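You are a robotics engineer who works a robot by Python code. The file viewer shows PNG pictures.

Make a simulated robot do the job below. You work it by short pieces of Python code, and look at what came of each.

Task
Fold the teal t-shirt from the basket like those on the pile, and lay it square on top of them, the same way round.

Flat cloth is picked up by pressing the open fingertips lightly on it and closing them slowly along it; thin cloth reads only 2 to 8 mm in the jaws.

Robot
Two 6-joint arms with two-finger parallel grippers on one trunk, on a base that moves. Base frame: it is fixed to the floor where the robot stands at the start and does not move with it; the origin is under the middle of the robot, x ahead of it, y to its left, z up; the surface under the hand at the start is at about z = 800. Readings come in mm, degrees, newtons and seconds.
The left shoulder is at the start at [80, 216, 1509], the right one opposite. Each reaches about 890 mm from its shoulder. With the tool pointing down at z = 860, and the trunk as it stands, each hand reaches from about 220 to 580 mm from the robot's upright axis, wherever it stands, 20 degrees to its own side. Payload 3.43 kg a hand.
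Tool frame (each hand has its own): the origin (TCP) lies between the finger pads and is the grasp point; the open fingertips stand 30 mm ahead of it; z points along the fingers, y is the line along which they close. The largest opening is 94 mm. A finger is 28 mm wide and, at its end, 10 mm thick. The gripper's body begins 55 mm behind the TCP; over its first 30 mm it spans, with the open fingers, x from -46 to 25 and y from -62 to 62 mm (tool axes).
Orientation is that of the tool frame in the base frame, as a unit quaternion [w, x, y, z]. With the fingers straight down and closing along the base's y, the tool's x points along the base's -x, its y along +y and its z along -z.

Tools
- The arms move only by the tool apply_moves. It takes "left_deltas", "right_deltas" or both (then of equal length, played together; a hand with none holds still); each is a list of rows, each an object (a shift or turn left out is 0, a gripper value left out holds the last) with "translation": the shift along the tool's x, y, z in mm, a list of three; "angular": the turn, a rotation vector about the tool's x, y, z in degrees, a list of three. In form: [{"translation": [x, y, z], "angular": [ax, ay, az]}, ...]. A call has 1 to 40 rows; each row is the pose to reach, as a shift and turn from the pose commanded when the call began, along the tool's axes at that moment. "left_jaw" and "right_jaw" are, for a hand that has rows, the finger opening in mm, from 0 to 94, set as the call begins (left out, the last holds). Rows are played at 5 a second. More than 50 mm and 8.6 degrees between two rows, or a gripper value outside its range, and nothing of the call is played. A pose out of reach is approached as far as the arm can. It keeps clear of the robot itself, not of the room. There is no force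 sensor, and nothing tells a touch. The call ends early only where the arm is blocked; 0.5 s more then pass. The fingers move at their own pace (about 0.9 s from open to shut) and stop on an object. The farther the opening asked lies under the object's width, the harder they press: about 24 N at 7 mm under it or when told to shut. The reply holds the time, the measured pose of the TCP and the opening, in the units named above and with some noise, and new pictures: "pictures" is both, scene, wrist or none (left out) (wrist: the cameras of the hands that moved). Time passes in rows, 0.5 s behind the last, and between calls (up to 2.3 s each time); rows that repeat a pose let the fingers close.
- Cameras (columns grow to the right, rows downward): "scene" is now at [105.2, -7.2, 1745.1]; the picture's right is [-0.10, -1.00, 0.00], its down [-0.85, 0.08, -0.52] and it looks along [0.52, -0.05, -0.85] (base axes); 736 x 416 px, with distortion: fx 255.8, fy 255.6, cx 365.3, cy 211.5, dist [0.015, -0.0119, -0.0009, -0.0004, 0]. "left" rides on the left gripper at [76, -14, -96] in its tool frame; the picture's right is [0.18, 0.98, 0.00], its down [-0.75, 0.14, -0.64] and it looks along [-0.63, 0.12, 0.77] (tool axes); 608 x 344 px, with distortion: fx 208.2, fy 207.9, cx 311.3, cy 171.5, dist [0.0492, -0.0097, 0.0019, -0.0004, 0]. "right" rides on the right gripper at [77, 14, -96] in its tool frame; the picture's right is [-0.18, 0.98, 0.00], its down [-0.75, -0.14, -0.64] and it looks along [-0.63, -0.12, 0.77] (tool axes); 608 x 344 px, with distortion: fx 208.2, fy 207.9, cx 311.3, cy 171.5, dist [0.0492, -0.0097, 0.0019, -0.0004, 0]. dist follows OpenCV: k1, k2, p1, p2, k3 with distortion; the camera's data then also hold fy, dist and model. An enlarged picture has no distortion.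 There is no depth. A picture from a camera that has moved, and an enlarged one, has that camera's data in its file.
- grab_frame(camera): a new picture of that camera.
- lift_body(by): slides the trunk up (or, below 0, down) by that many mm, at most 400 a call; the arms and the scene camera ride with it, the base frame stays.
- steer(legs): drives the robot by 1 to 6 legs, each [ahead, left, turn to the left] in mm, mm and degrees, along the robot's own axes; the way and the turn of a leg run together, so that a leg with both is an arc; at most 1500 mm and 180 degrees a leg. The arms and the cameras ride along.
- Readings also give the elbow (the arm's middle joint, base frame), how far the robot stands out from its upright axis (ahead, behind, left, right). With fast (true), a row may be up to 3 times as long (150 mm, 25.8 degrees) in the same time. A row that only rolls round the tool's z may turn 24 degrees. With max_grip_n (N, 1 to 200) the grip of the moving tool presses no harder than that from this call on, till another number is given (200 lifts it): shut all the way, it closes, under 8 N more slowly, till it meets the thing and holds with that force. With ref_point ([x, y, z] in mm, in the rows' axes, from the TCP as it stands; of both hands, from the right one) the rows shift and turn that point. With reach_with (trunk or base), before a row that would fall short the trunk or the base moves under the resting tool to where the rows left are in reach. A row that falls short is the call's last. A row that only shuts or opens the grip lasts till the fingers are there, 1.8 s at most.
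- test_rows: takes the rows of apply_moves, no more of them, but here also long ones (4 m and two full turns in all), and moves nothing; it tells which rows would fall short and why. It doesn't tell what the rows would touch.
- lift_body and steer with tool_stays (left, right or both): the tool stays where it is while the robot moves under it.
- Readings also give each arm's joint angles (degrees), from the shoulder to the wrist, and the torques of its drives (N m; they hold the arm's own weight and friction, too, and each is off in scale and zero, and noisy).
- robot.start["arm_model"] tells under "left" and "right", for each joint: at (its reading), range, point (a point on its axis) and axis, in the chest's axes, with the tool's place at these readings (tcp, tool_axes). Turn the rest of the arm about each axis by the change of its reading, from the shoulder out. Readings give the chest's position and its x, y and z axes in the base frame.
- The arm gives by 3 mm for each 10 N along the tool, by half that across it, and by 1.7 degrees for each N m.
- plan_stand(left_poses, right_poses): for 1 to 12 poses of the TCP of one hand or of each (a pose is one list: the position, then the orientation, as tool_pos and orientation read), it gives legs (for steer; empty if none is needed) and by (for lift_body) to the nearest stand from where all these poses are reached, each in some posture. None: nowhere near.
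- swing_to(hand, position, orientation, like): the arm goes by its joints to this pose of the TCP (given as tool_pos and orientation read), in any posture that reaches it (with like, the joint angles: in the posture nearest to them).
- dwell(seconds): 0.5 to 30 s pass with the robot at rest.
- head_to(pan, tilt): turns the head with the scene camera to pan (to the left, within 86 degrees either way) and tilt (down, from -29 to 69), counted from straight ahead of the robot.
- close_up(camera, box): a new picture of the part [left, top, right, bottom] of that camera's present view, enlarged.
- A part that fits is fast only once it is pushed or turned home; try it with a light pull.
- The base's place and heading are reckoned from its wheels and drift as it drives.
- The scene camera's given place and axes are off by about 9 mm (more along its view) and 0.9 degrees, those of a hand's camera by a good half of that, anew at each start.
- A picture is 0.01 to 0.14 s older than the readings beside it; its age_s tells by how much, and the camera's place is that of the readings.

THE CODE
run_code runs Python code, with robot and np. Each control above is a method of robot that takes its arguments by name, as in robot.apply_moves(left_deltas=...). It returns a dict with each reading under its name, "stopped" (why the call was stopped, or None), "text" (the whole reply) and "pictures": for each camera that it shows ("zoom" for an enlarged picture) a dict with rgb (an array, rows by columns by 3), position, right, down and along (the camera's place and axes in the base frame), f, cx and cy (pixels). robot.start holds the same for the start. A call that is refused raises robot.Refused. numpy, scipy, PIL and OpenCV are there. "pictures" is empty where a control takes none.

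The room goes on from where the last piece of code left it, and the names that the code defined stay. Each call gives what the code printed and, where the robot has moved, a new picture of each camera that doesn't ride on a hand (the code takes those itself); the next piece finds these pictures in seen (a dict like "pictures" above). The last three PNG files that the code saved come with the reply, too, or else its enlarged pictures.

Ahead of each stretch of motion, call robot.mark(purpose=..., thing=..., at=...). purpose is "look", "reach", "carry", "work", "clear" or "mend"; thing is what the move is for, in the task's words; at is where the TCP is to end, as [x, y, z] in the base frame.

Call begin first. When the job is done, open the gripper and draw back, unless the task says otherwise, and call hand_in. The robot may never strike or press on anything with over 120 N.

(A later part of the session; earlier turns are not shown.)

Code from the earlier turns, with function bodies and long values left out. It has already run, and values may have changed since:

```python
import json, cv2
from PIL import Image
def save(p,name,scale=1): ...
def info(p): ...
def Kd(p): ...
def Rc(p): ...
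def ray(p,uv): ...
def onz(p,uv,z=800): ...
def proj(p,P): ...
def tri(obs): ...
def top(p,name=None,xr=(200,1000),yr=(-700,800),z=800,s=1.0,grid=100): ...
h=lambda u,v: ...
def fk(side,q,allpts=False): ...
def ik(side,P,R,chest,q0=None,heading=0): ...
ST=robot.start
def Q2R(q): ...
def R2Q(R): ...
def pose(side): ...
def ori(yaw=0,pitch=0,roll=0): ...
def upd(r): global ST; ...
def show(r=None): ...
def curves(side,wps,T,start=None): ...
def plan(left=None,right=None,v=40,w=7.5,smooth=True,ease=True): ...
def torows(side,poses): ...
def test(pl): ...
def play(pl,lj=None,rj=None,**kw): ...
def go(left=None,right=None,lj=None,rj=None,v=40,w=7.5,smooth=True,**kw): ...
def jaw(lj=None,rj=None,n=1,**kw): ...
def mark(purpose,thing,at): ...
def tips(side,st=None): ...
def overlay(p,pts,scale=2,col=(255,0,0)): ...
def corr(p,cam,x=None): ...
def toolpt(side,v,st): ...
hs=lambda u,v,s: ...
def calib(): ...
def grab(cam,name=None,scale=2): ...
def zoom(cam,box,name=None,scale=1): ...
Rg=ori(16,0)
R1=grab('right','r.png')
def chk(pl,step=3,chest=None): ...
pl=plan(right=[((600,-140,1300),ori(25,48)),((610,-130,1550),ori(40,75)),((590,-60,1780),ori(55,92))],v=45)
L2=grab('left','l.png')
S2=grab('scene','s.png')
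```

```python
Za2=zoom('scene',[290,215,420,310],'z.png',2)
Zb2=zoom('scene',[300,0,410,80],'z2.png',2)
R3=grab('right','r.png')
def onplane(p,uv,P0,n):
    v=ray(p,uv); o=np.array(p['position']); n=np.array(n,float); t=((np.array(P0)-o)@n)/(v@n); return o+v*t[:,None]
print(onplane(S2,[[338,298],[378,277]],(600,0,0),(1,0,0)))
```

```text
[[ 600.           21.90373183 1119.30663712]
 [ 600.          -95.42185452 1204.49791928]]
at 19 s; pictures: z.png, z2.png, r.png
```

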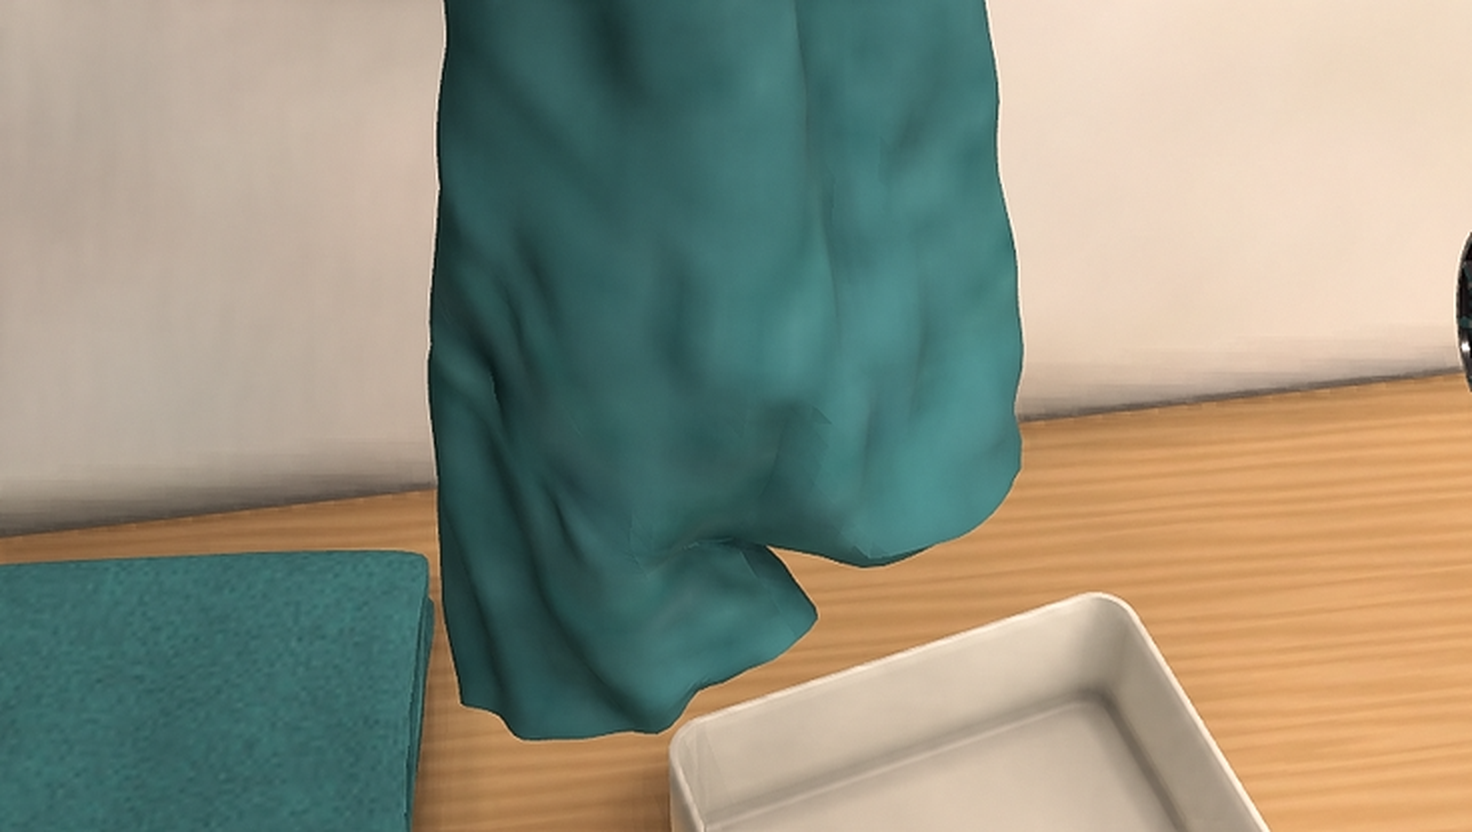

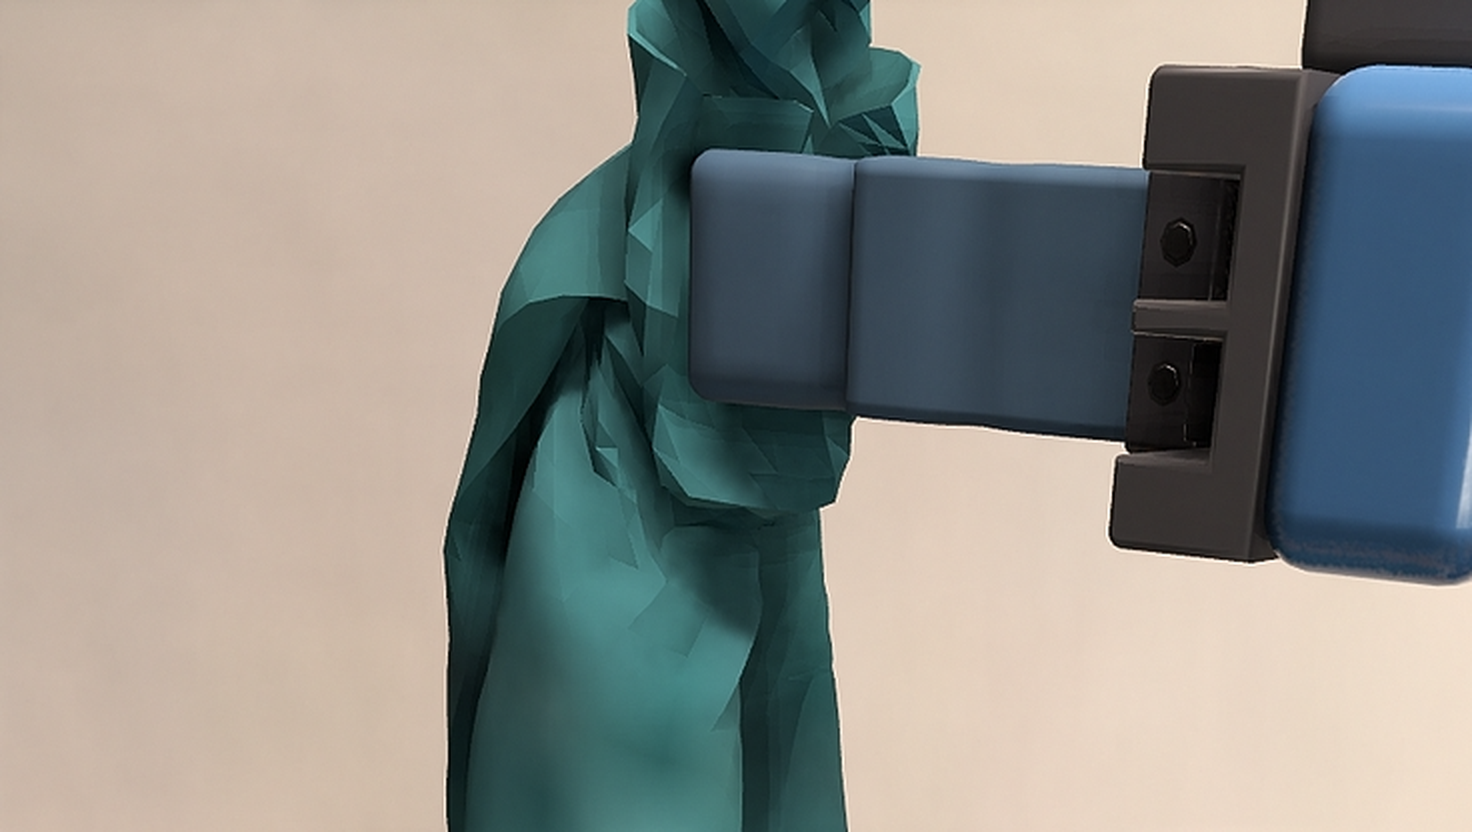

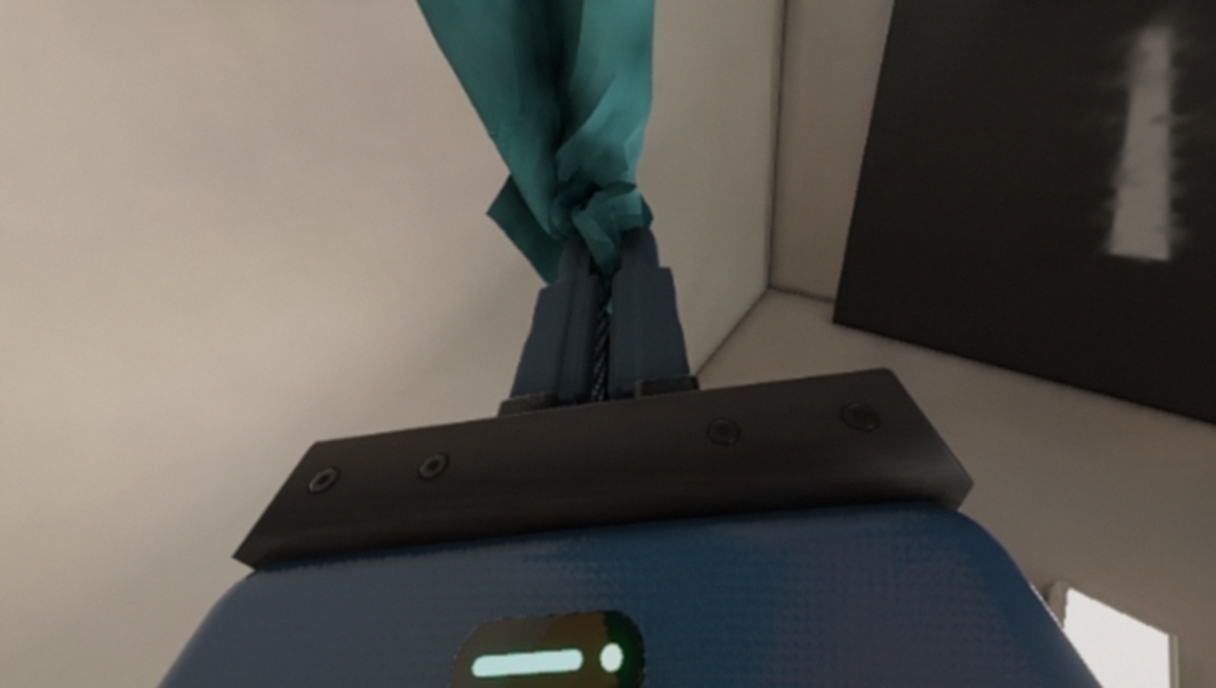

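```python
def mosaic(cam,box,n,name=None,gain=1.0,s=5):
    """stack of zooms, re-drawn into one undistorted picture of s x the camera's scale"""
    l,t,r,b=box; base=grab(cam); f=base['f']*s
    W,H=int((r-l)*s),int((b-t)*s)
    V=dict(base); V.update(f=f,fy=f,cx=(base['cx']-l)*s,cy=(base['cy']-t)*s,dist=np.zeros(5))
    out=np.zeros((H,W,3),np.uint8); nx,ny=n
    uu,vv=np.meshgrid(np.arange(W),np.arange(H)); 
    D=np.c_[(uu.ravel()-V['cx'])/f,(vv.ravel()-V['cy'])/f,np.ones(W*H)]@Rc(V)
    for i in range(nx):
        for j in range(ny):
            bx=[l+(r-l)*i/nx-2,t+(b-t)*j/ny-2,l+(r-l)*(i+1)/nx+2,t+(b-t)*(j+1)/ny+2]
            hh,ww=base['rgb'].shape[:2]
            z=zoom(cam,[max(0,bx[0]),max(0,bx[1]),min(ww,bx[2]),min(hh,bx[3])])
            uv=proj(z,z['position']+D*1000).reshape(H,W,2).astype(np.float32)
            im=cv2.remap(np.ascontiguousarray(z['rgb']),uv[...,0],uv[...,1],cv2.INTER_CUBIC)
            m=(uv[...,0]>=1)&(uv[...,1]>=1)&(uv[...,0]<z['rgb'].shape[1]-2)&(uv[...,1]<z['rgb'].shape[0]-2)
            m&=(out.sum(2)==0)|((uu>=W*i/nx)&(vv>=H*j/ny))
            out[m]=im[m]
    V['rgb']=out
    if name: Image.fromarray(np.clip(out*float(gain),0,255).astype(np.uint8)).save(name)
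    return V
M1=mosaic('scene',[300,0,420,310],(1,5),'m.png',1.4,s=5)
```

```text
at 19 s; pictures: m.png
```

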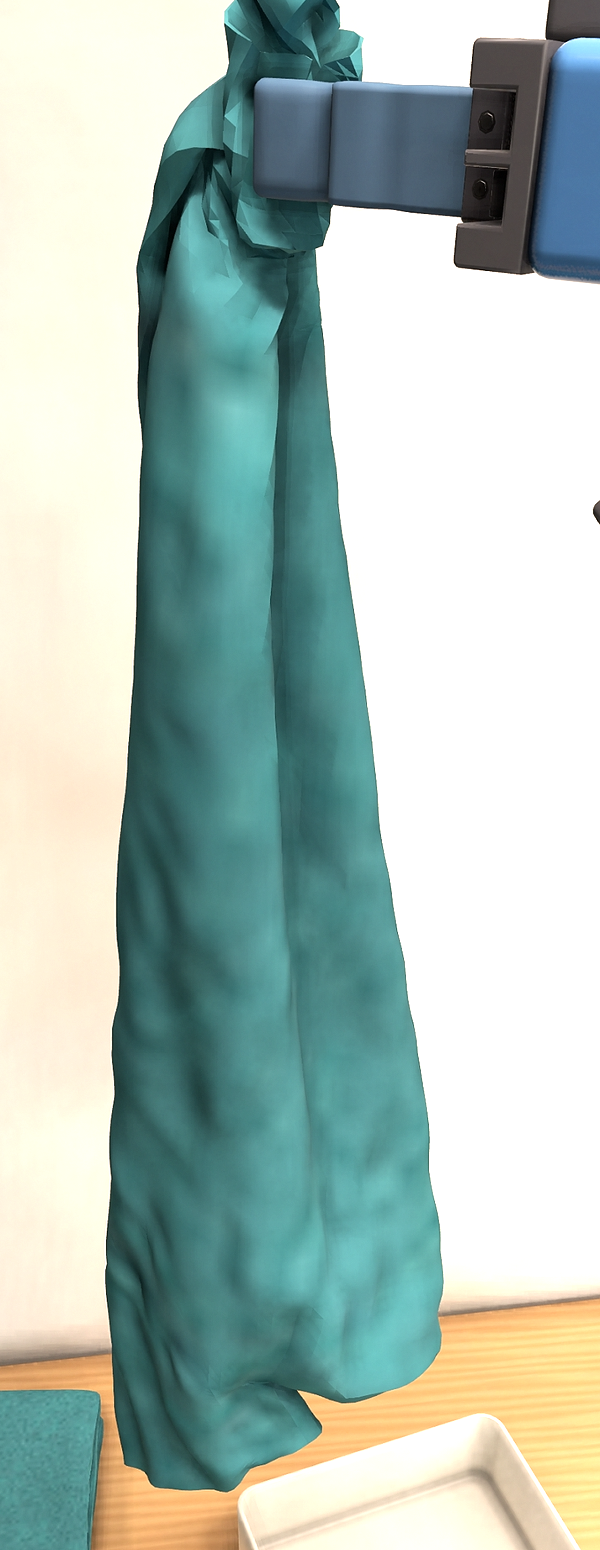

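```python
pl=plan(left=[((520,270,1140),ori(-68,78))])
chk(pl); test(pl)
mark('reach','teal t-shirt',(600,0,1140))
play(pl); show()
L3=grab('left','l.png'); S3=grab('scene')
```

```text
left 0 [ 483.  298. 1088.] [  28.7    3.4    0.   111.8   37.2 -101.3  -62.9] 0.0 [ 131.  244. 1148.]
left 3 [ 500.  285. 1112.] [  33.     7.     0.   102.8   58.1 -101.4  -71.3] 0.0 [ 148.  260. 1153.]
left 6 [ 517.  272. 1136.] [  33.6   12.     0.    89.7   77.  -102.7  -80.6] 0.0 [ 173.  278. 1161.]
left 7 [ 520.  270. 1140.] [  33.4   13.     0.    87.2   79.9 -103.1  -82.2] 0.0 [ 178.  280. 1163.]
8 rows: every row is in reach
left [519.2, 270.8, 1138.3] open 93.9 q [33.6, 12.9, 0.0, 86.6, 80.2, -103.1, -82.8] tq [0.0, 11.43, -0.91, 7.03, 1.06, 0.15, -0.06] elb [177.8, 279.3, 1165.4]
right [589.8, -59.5, 1779.0] open 8.3 q [1.7, 75.6, 0.0, 105.3, 56.8, -88.5, 0.9] tq [-0.11, 12.93, 0.04, 1.63, 0.03, 1.6, -0.03] elb [439.3, -226.7, 1456.0]
t 20.7 chest [0.9, 0.2, 1507.9] base [1.2, 2.4, 0.0] head [-5.0, 35.9]
at 21 s; pictures: scene, l.png
```

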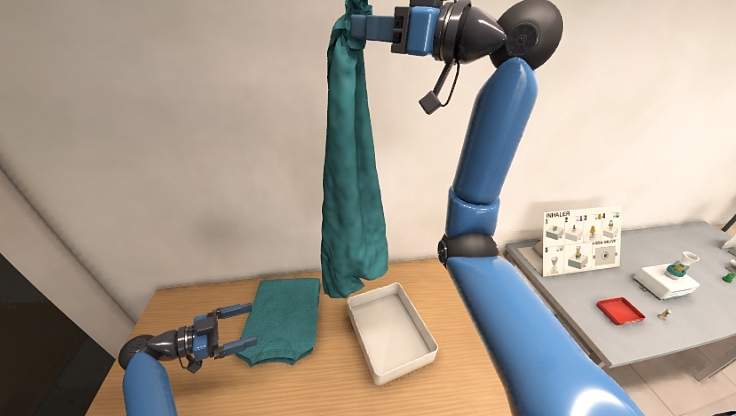

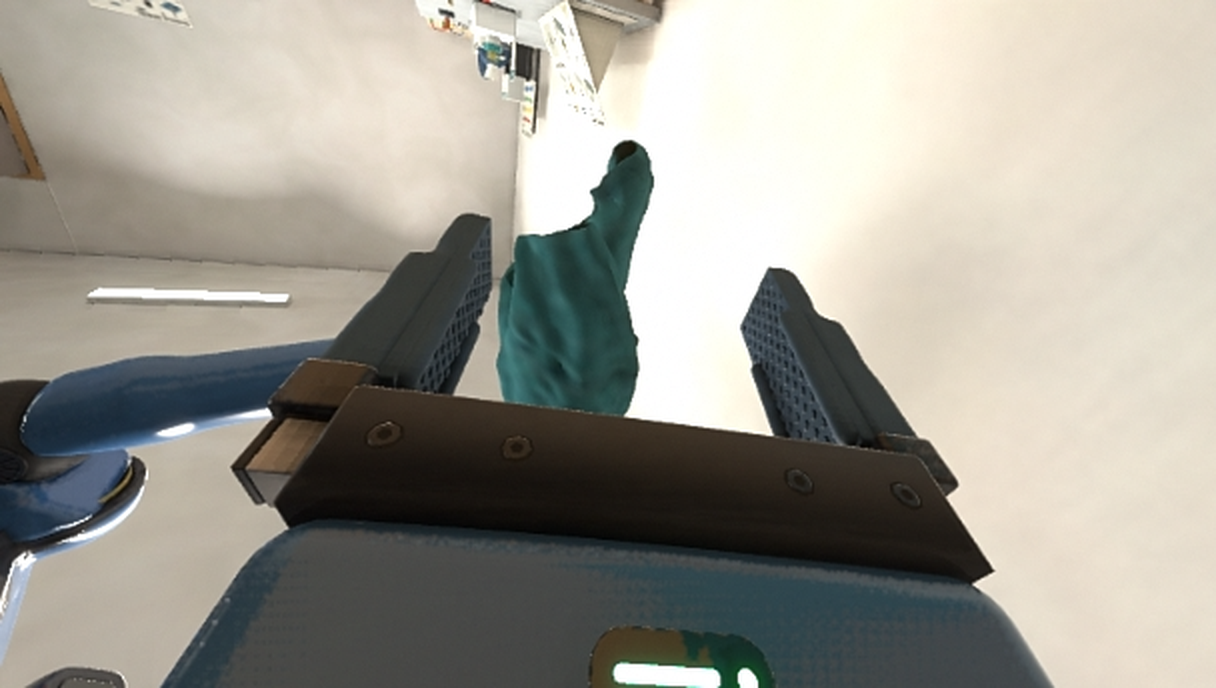

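```python
def upright(cam,box,name=None,gain=1.0,s=7,n=(1,1)):
    V=mosaic(cam,box,n,None,1,s)
    H,W=V['rgb'].shape[:2]
    V['rgb']=np.ascontiguousarray(V['rgb'][::-1,::-1]); V['right']=-V['right']; V['down']=-V['down']; V['cx']=W-1-V['cx']; V['cy']=H-1-V['cy']
    if name: Image.fromarray(np.clip(V['rgb']*float(gain),0,255).astype(np.uint8)).save(name)
    return V
U1=upright('left',[225,55,350,215],'u.png',2.0,7,(1,2))
M2=mosaic('scene',[300,200,410,315],(1,2),'m.png',1.5,s=8)
```

```text
at 21 s; pictures: u.png, m.png
```

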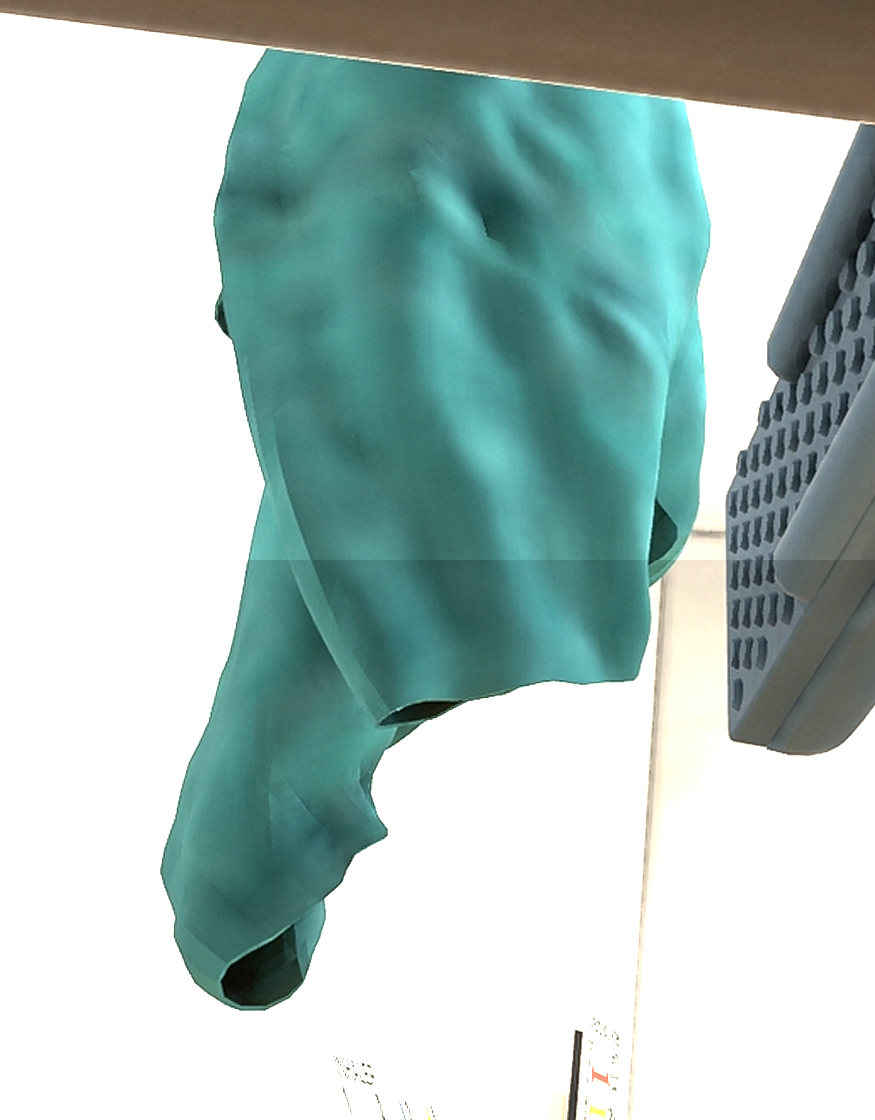

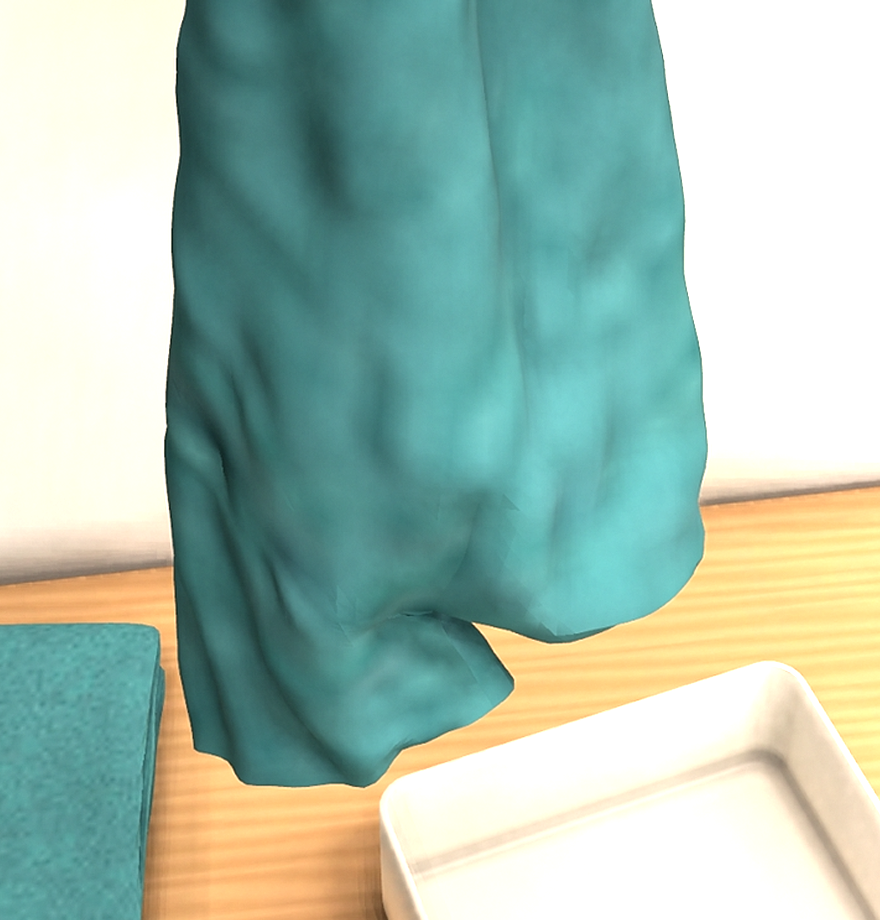

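```python
def epi(pa,uvs,pb,name,ds=range(200,701,25),gain=1.4,scale=1):
    im=np.clip(pb['rgb']*gain,0,255).astype(np.uint8).copy()
    if scale!=1: im=cv2.resize(im,None,fx=scale,fy=scale,interpolation=cv2.INTER_CUBIC)
    cols=[(255,0,0),(0,0,255),(255,0,255),(255,128,0),(0,0,0),(0,160,0)]
    for k,uv in enumerate(uvs):
        v=ray(pa,uv)[0]; P=pa['position']+np.outer(list(ds),v); U=(proj(pb,P)+.5)*scale
        for d,u,X in zip(ds,U,P):
            if abs(u).max()<5000:
                cv2.circle(im,(int(u[0]),int(u[1])),3,cols[k%6],-1)
                if d%50==0: cv2.putText(im,str(d),(int(u[0])+3,int(u[1])-3),0,0.45,cols[k%6],1)
        print(k,uv,[(d,tuple(int(a) for a in X)) for d,X in zip(ds,P) if d%100==0])
    Image.fromarray(im).save(name)
epi(U1,[(382,724),(637,678),(255,1008),(385,833),(220,320),(670,560)],M2,'m.png')
```

```text
0 (382, 724) [(200, (535, 185, 1126)), (300, (571, 95, 1148)), (400, (608, 4, 1170)), (500, (644, -86, 1192)), (600, (680, -176, 1213)), (700, (717, -267, 1235))]
1 (637, 678) [(200, (504, 178, 1136)), (300, (525, 84, 1163)), (400, (545, -9, 1190)), (500, (566, -103, 1217)), (600, (587, -197, 1244)), (700, (608, -291, 1271))]
2 (255, 1008) [(200, (546, 185, 1090)), (300, (588, 94, 1094)), (400, (630, 4, 1098)), (500, (672, -86, 1102)), (600, (714, -177, 1106)), (700, (756, -267, 1110))]
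3 (385, 833) [(200, (534, 182, 1113)), (300, (570, 90, 1128)), (400, (605, -1, 1144)), (500, (641, -93, 1159)), (600, (677, -186, 1174)), (700, (712, -278, 1190))]
4 (220, 320) [(200, (556, 214, 1172)), (300, (602, 137, 1217)), (400, (649, 61, 1261)), (500, (696, -14, 1306)), (600, (742, -90, 1351)), (700, (789, -167, 1396))]
5 (670, 560) [(200, (500, 182, 1151)), (300, (519, 90, 1185)), (400, (537, -1, 1220)), (500, (556, -93, 1254)), (600, (575, -185, 1289)), (700, (593, -277, 1323))]
at 21 s; pictures: m.png
```

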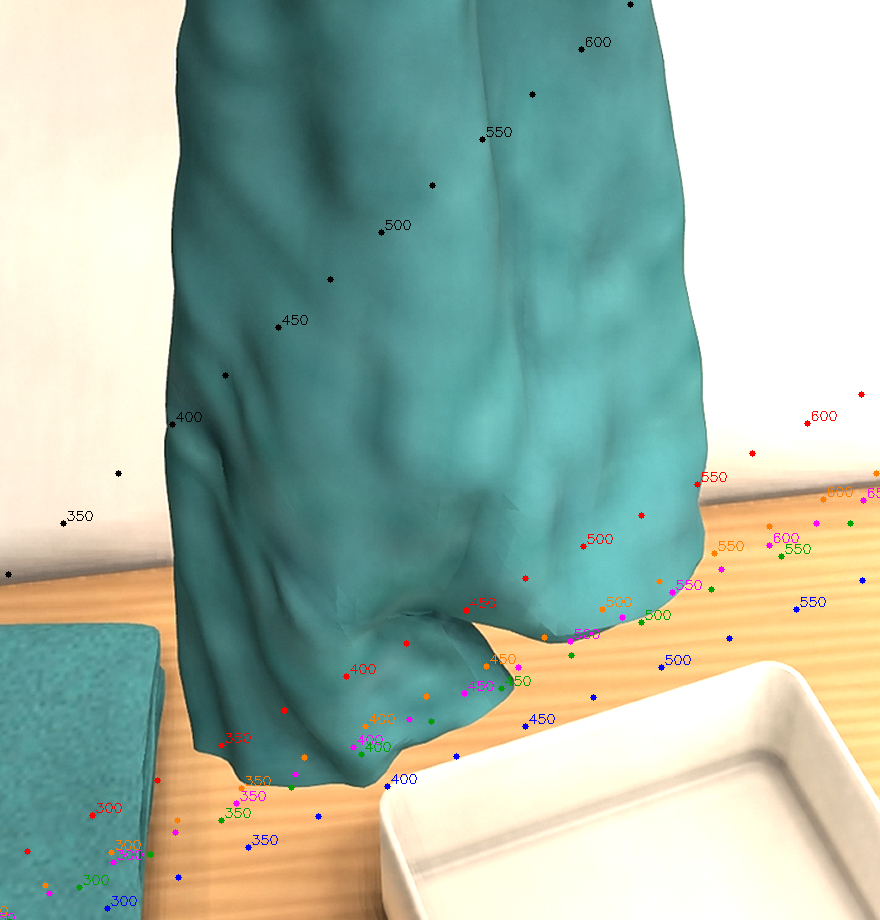

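```python
pl=plan(left=[((585,125,1105),ori(-68,90))])
test(pl); play(pl); show()
L4=grab('left','l.png')
U2=upright('left',[215,30,400,215],'u.png',2.0,5,(1,2))
M3=mosaic('scene',[300,220,410,335],(1,2),'m.png',1.5,s=8)
```

```text
6 rows: every row is in reach
left [586.6, 124.1, 1103.7] open 93.9 q [12.9, 14.4, 0.0, 71.2, 90.6, -81.0, -94.3] tq [-0.07, 12.01, -0.97, 7.33, 1.1, -0.1, -0.05] elb [204.4, 246.5, 1169.4]
right [589.2, -59.3, 1779.2] open 8.3 q [1.7, 75.6, 0.0, 105.3, 56.8, -88.5, 0.9] tq [-0.33, 12.83, -0.13, 1.71, 0.01, 1.56, -0.03] elb [441.4, -227.6, 1454.4]
t 22.4 chest [0.3, 0.4, 1507.9] base [1.2, 2.4, 0.0] head [-5.0, 35.9]
at 23 s; pictures: scene, l.png, u.png, m.png
```

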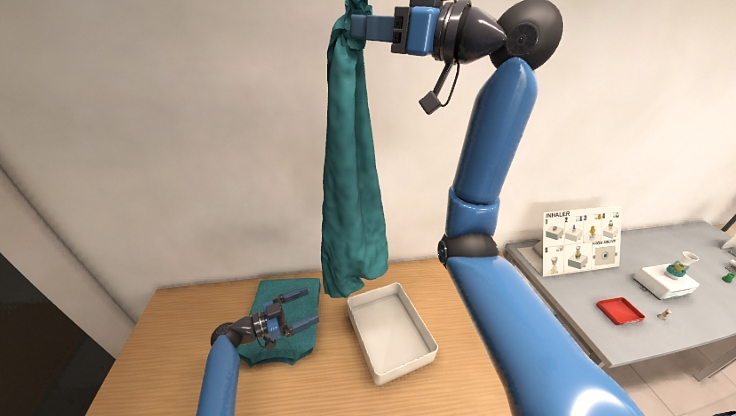

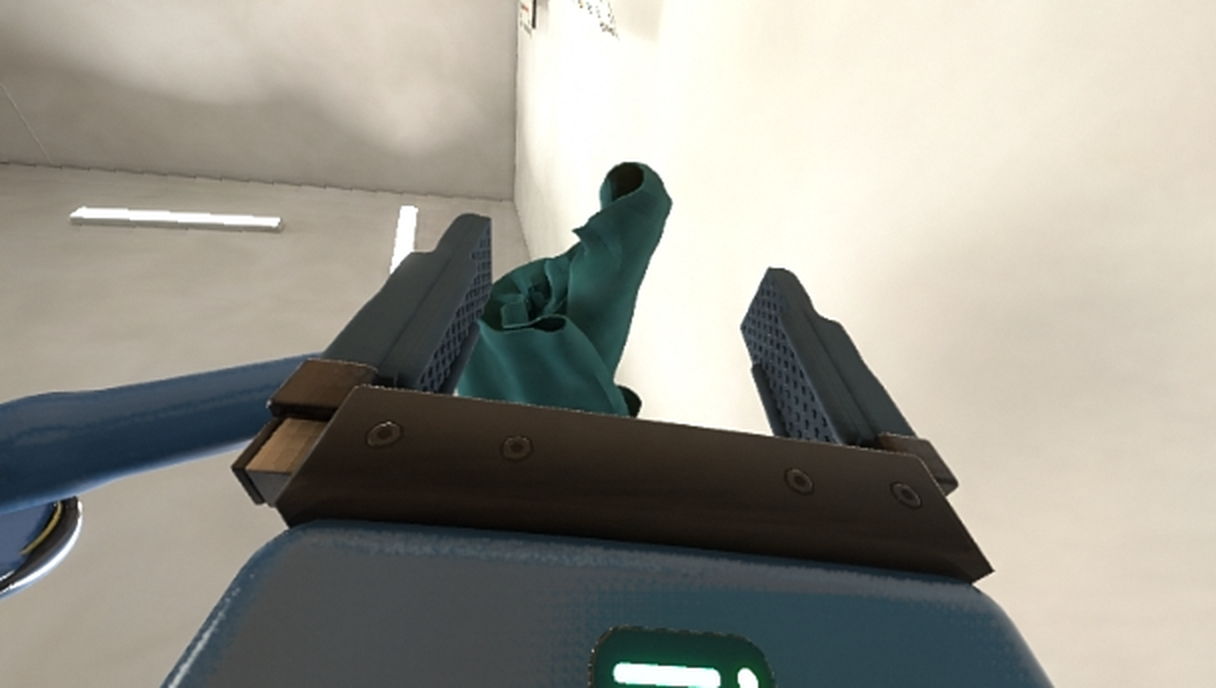

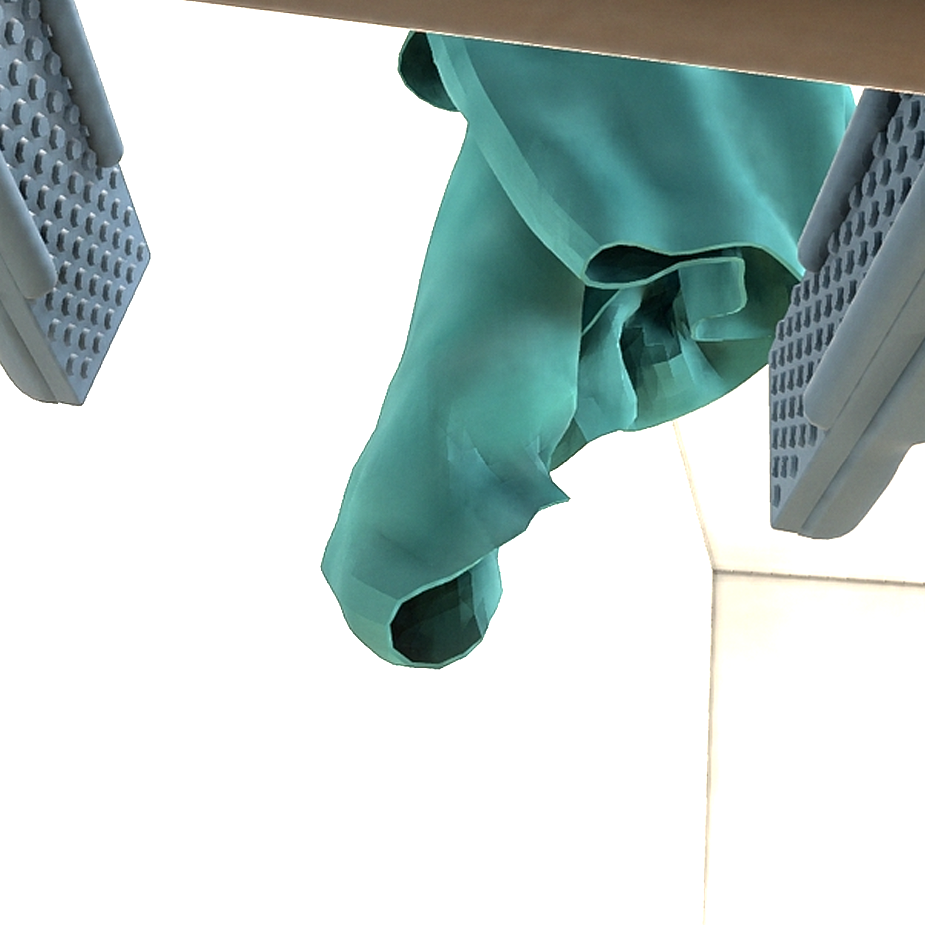

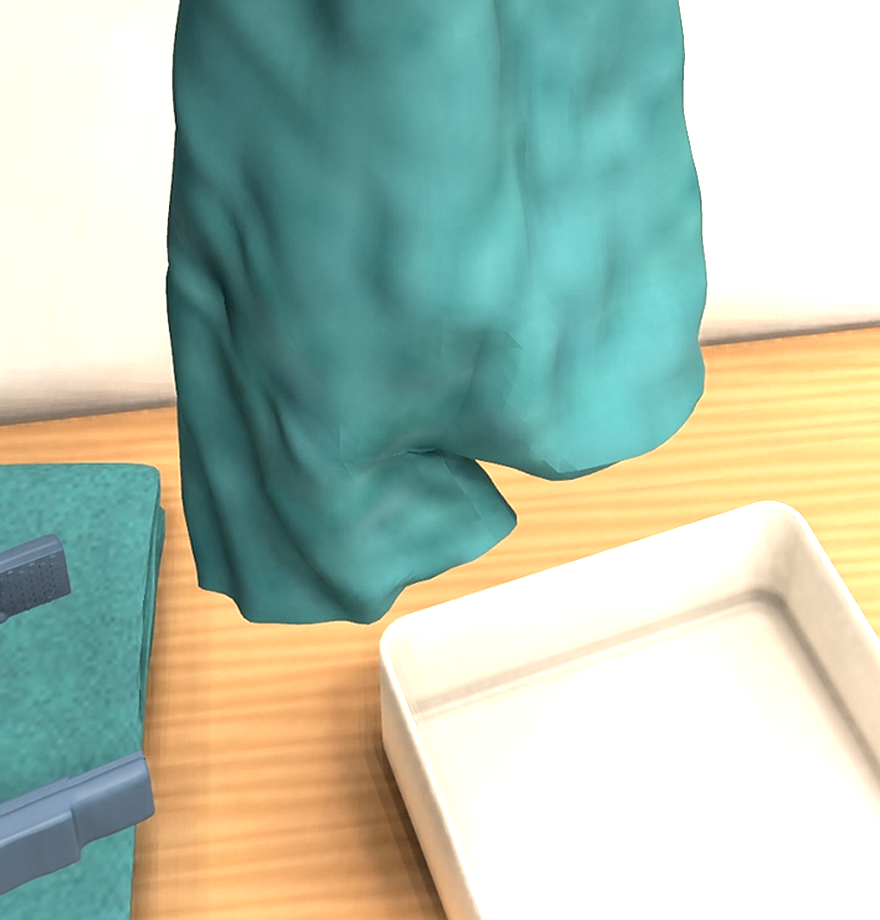

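```python
for n,a,b in [('lobe bottom',(255,1008),(430,667)),('lobe opening left',(220,980),(391,630)),('point',(386,833),(569,499)),('lobe left knee',(162,871),(322,567)),('sleeve tip',(382,724),(585,278)),('far loop',(218,318),(400,65))]:
    X,e=tri([(U1,a),(U2,b)]); print(n,X.round(),e,proj(M3,X).round())
print(U1['position'],U2['position'])
epi(U2,[(585,278),(430,667),(569,499),(745,262),(640,430),(400,65)],M3,'m.png',ds=range(100,601,25))
```

```text
lobe bottom [ 640.  -16. 1099.] [0.1, 0.1] [[402. 562.]]
lobe opening left [ 647.   -7. 1104.] [0.1, 0.1] [[379. 542.]]
point [ 618.  -33. 1149.] [0.4, 0.4] [[448. 524.]]
lobe left knee [ 690.  -40. 1132.] [0.9, 0.9] [[455. 407.]]
sleeve tip [ 593.   43. 1161.] [0.4, 0.4] [[240. 573.]]
far loop [ 688.    2. 1298.] [0.3, 0.3] [[338. 107.]]
[ 463.04423701  366.84119243 1082.81697371] [ 532.77535798  208.02010298 1028.13279657]
0 (585, 278) [(100, (560, 133, 1088)), (200, (587, 58, 1148)), (300, (615, -16, 1209)), (400, (643, -91, 1269)), (500, (670, -165, 1329)), (600, (698, -240, 1390))]
1 (430, 667) [(100, (574, 121, 1055)), (200, (616, 34, 1083)), (300, (657, -51, 1110)), (400, (699, -138, 1138)), (500, (740, -225, 1165)), (600, (782, -311, 1193))]
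2 (569, 499) [(100, (562, 122, 1070)), (200, (593, 37, 1113)), (300, (623, -47, 1156)), (400, (653, -132, 1199)), (500, (683, -217, 1242)), (600, (714, -302, 1285))]
3 (745, 262) [(100, (545, 131, 1090)), (200, (559, 54, 1153)), (300, (572, -22, 1215)), (400, (585, -99, 1277)), (500, (598, -176, 1340)), (600, (611, -253, 1402))]
4 (640, 430) [(100, (556, 124, 1077)), (200, (580, 40, 1126)), (300, (603, -43, 1175)), (400, (627, -127, 1224)), (500, (651, -211, 1273)), (600, (675, -294, 1322))]
5 (400, 65) [(100, (574, 152, 1100)), (200, (615, 97, 1172)), (300, (657, 42, 1244)), (400, (698, -12, 1317)), (500, (740, -68, 1389)), (600, (781, -123, 1461))]
at 23 s; pictures: m.png
```

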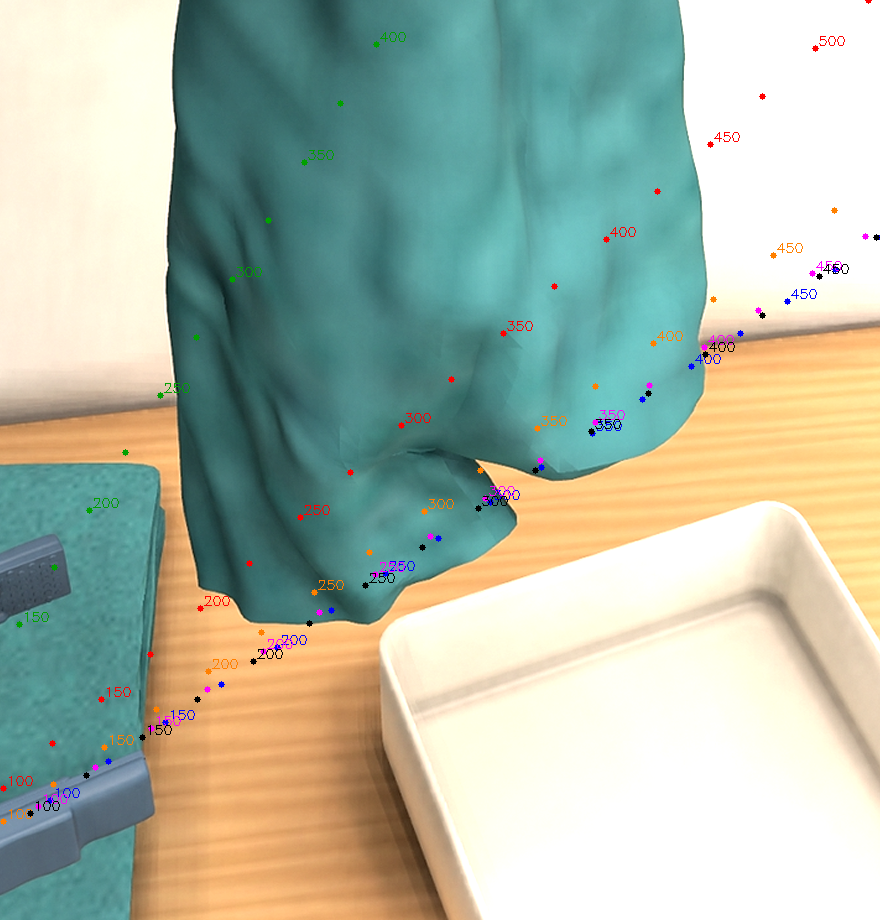

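```python
U3=upright('left',[225,105,330,212],'u.png',2.6,10,(2,2))
U4=upright('right',[190,0,350,150],'u2.png',2.4,6,(1,2))
```

```text
at 23 s; pictures: u.png, u2.png
```

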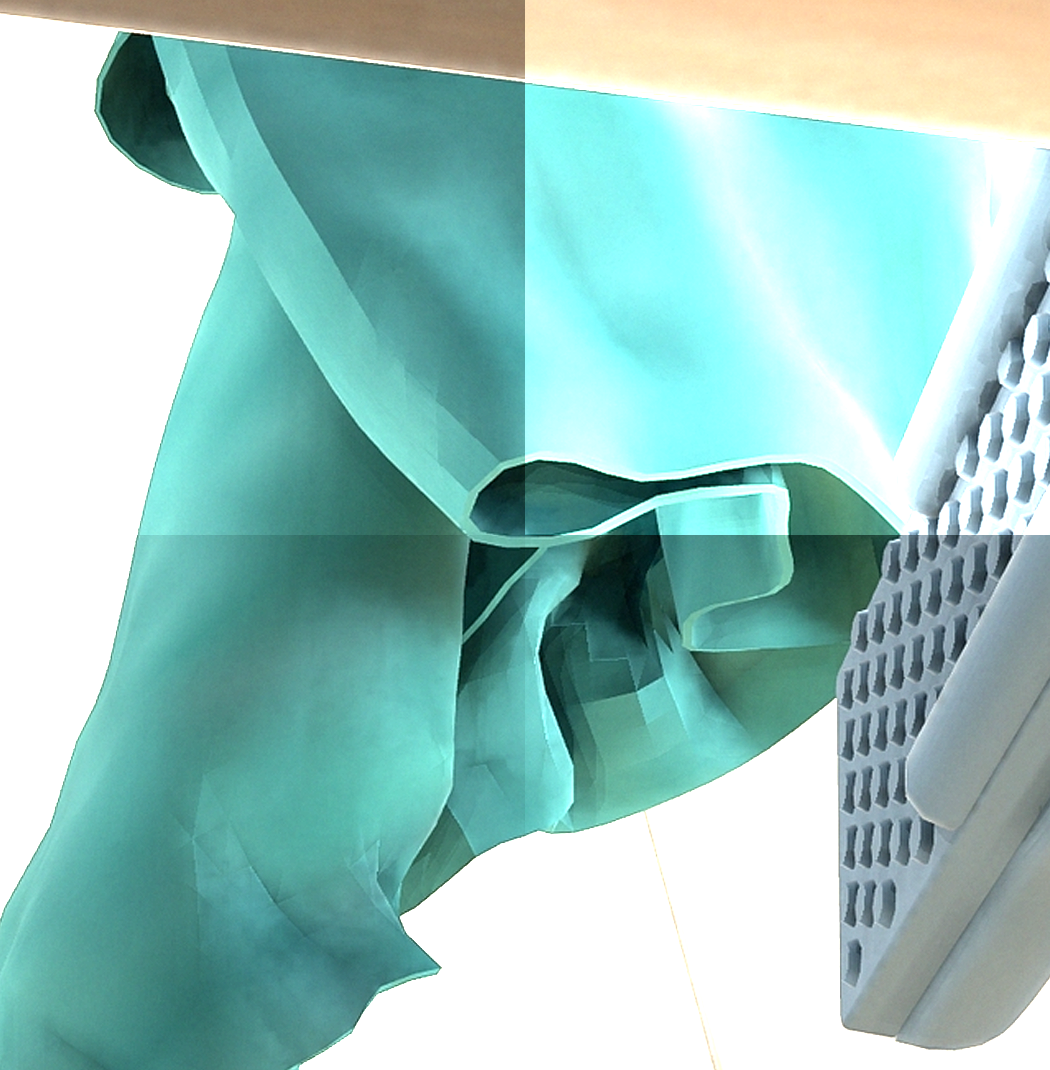

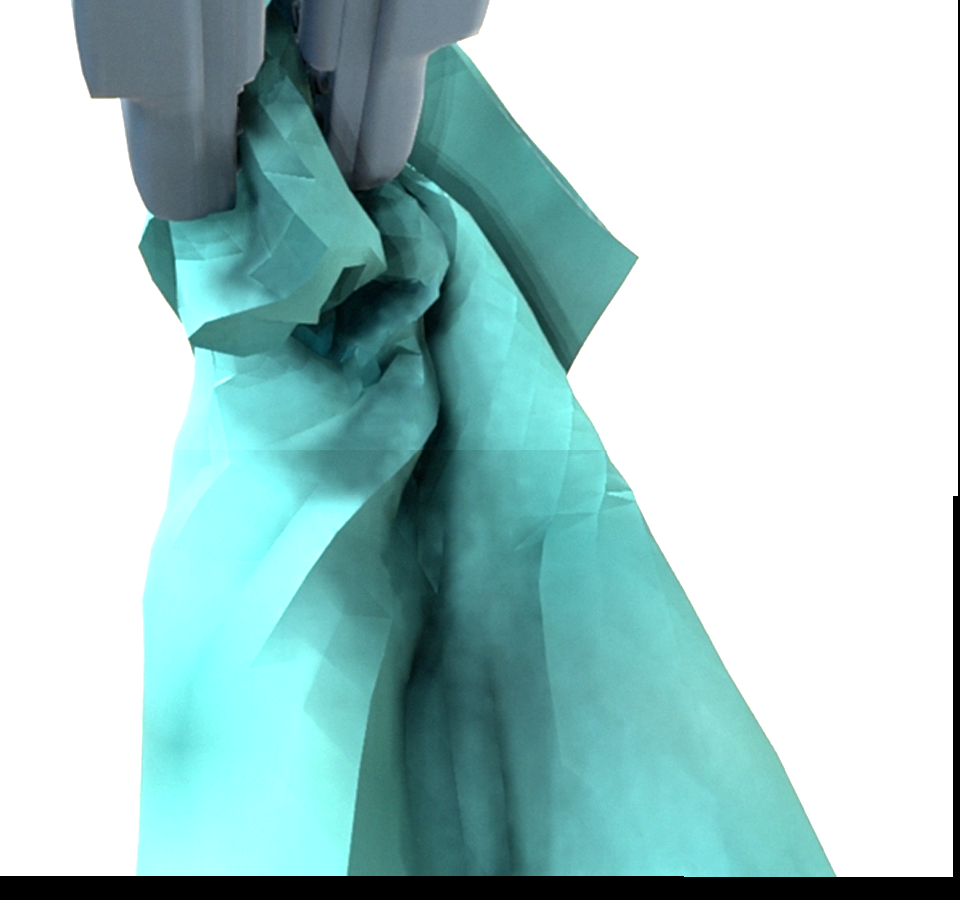

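```python
Zbk=zoom('scene',[335,275,450,395],'z.png',2)
top(Zbk,'t1.png',xr=(430,880),yr=(-360,60),z=882,s=2,grid=50)
print(onz(R1,[h(100,135),h(780,20),h(776,200),h(400,55)],882).round())
print(onz(L2,[h(306,175),h(305,250),h(578,272),h(400,200)],882).round())
```

```text
[[ 539. -308.  882.]
 [ 484.  -86.  882.]
 [ 537.  -69.  882.]
 [ 504. -202.  882.]]
[[ 474. -106.  882.]
 [ 538. -315.  882.]
 [ 749.   -2.  882.]
 [ 541.  -61.  882.]]
at 23 s; pictures: z.png, t1.png
```

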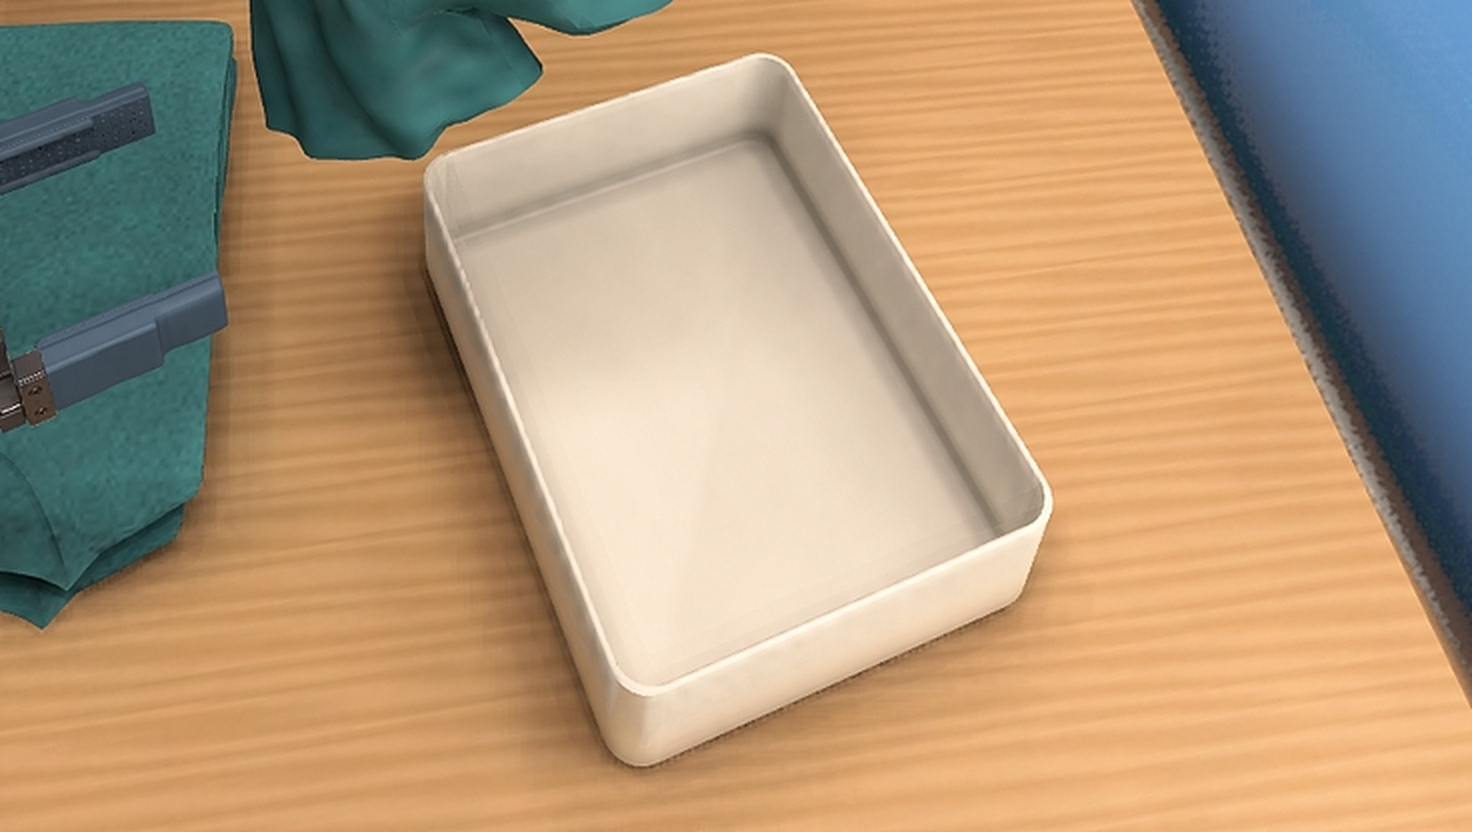

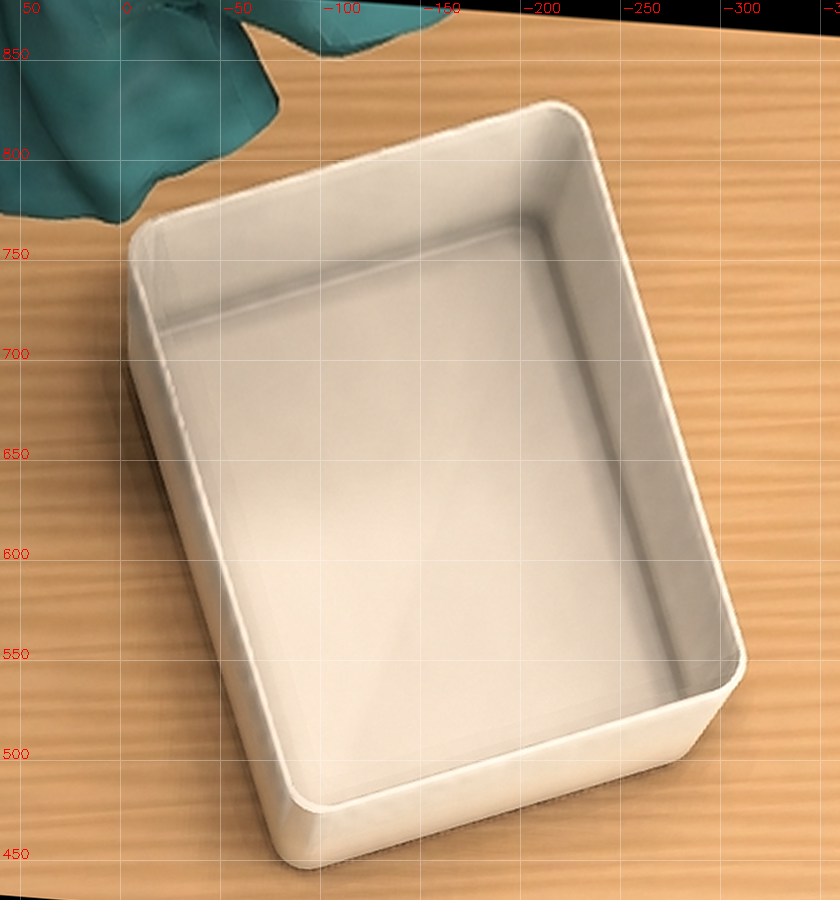

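```python
Rb=ori(16.7,12)
pl=plan(left=[((580,130,1120),ori(-30,55)),((612,-47,1090),Rb)],right=[((550,-220,1810),ori(85,98)),((500,-340,1830),ori(108,103))],v=40,w=8)
chk(pl,4); test(pl)
c2=np.array(ST['chest position'])-[0,0,150]
for P,R in [((620,-45,862),Rb),((620,-45,940),Rb),((480,330,950),Rb),((400,700,862),Rb),((420,700,862),Rb),((420,700,940),Rb)]: print(P,ik('left',P,R,c2))
```

```text
left 0 [ 585.  125. 1106.] [ 12.8  12.4   0.   75.9  87.6 -78.  -90.2] 0.0 [ 191.  241. 1162.]
left 4 [ 580.  130. 1118.] [  6.8   2.3   0.  103.8  52.3 -63.3 -53.1] 0.0 [ 131.  222. 1147.]
left 8 [ 582.  119. 1119.] [ -6.1   4.9   0.  111.9  12.8 -72.4 -11.8] 0.0 [ 148.  209. 1150.]
left 12 [ 597.   33. 1105.] [-22.1  20.9   0.   95.4  -7.  -92.3  24. ] 0.0 [ 232.  154. 1183.]
left 15 [ 612.  -47. 1090.] [-29.3  36.9   0.   68.7  -8.7 -97.1  44.3] 0.0 [ 296.   95. 1241.]
right 0 [ 586.  -73. 1782.] [  4.4  75.9   0.  104.2  61.8 -87.6   0.2] 0.0 [ 439. -243. 1456.]
right 4 [ 563. -174. 1802.] [ 19.9  78.9   0.   90.3  96.  -85.  -10.4] 0.0 [ 421. -339. 1475.]
right 8 [ 539. -251. 1815.] [ 27.5  83.3   0.   74.7 118.7 -91.4 -19.3] 0.0 [ 403. -383. 1503.]
right 12 [ 515. -312. 1826.] [ 31.8  87.7   0.   61.5 133.2 -99.7 -22.1] 0.0 [ 389. -407. 1531.]
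right 15 [ 500. -340. 1830.] [  33.2   90.1    0.    54.7  140.8 -104.7  -22. ] 0.0 [ 383. -413. 1546.]
16 rows: every row is in reach
(620, -45, 862) (array([-28.7,  37.7,   0. ,  53.3,  -8.6, -82.6,  45.9]), 0.0, array([ 300.,   96., 1094.]))
(620, -45, 940) (array([-28.7,  38.1,   0. ,  66.6,  -8.6, -96.2,  43.8]), 0.0, array([ 302.,   95., 1096.]))
(480, 330, 950) (array([  15.8,    8.3,    0. ,  115.5,   -0.2, -111.8,    0.8]), 0.0, array([ 165.,  240., 1005.]))
(400, 700, 862) (array([ 59.4,  33.1,   0. ,  61.4,   8.1, -85.7, -42.7]), 0.0, array([ 196.,  413., 1074.]))
(420, 700, 862) (array([ 57.6,  35.3,   0. ,  57.6,   7.9, -83.8, -41.1]), 0.0, array([ 208.,  418., 1084.]))
(420, 700, 940) (array([ 57.6,  36.1,   0. ,  70.2,   7.9, -97.1, -39.3]), 0.0, array([ 210.,  422., 1087.]))
at 23 s; pictures: scene
```

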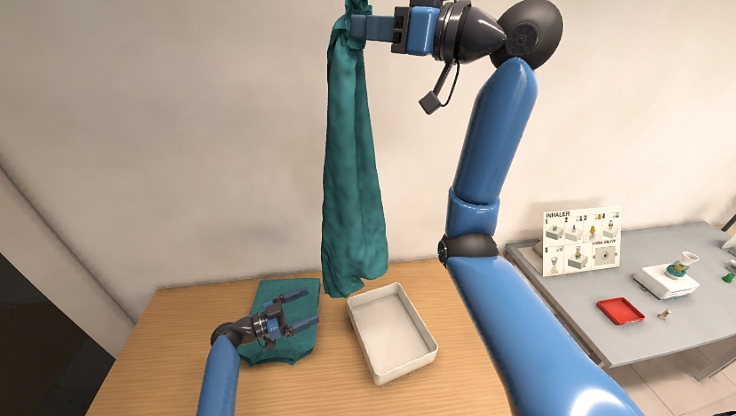

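```python
pl=plan(left=[((580,130,1120),ori(-30,55)),((612,-47,1090),Rb)],right=[((565,-200,1805),ori(85,98)),((530,-285,1815),ori(105,103))],v=40,w=8)
r=test(pl)
if 'every row' in r['text']:
    mark('reach','basket',(620,-45,862))
    play(pl,lj=50); upd(robot.lift_body(by=-150)); show()
    L5=grab('left','l.png'); S5=grab('scene','s.png')
```

```text
16 rows: every row is in reach
left [611.3, -46.7, 943.0] open 50.3 q [-29.2, 36.6, 0.0, 69.6, -8.7, -97.5, 44.3] tq [-0.27, 18.12, -0.91, 6.95, -0.09, 0.26, -0.08] elb [290.1, 96.0, 1090.6]
right [530.3, -286.1, 1664.3] open 7.6 q [27.6, 85.9, 0.0, 61.3, 133.6, -99.5, -23.9] tq [-0.23, 14.48, -0.02, 3.97, 0.63, 1.43, 0.02] elb [402.8, -378.7, 1370.2]
t 28.7 chest [0.1, 0.6, 1359.3] base [1.2, 2.4, 0.0] head [-5.0, 35.9]
at 30 s; pictures: scene, l.png, s.png
```

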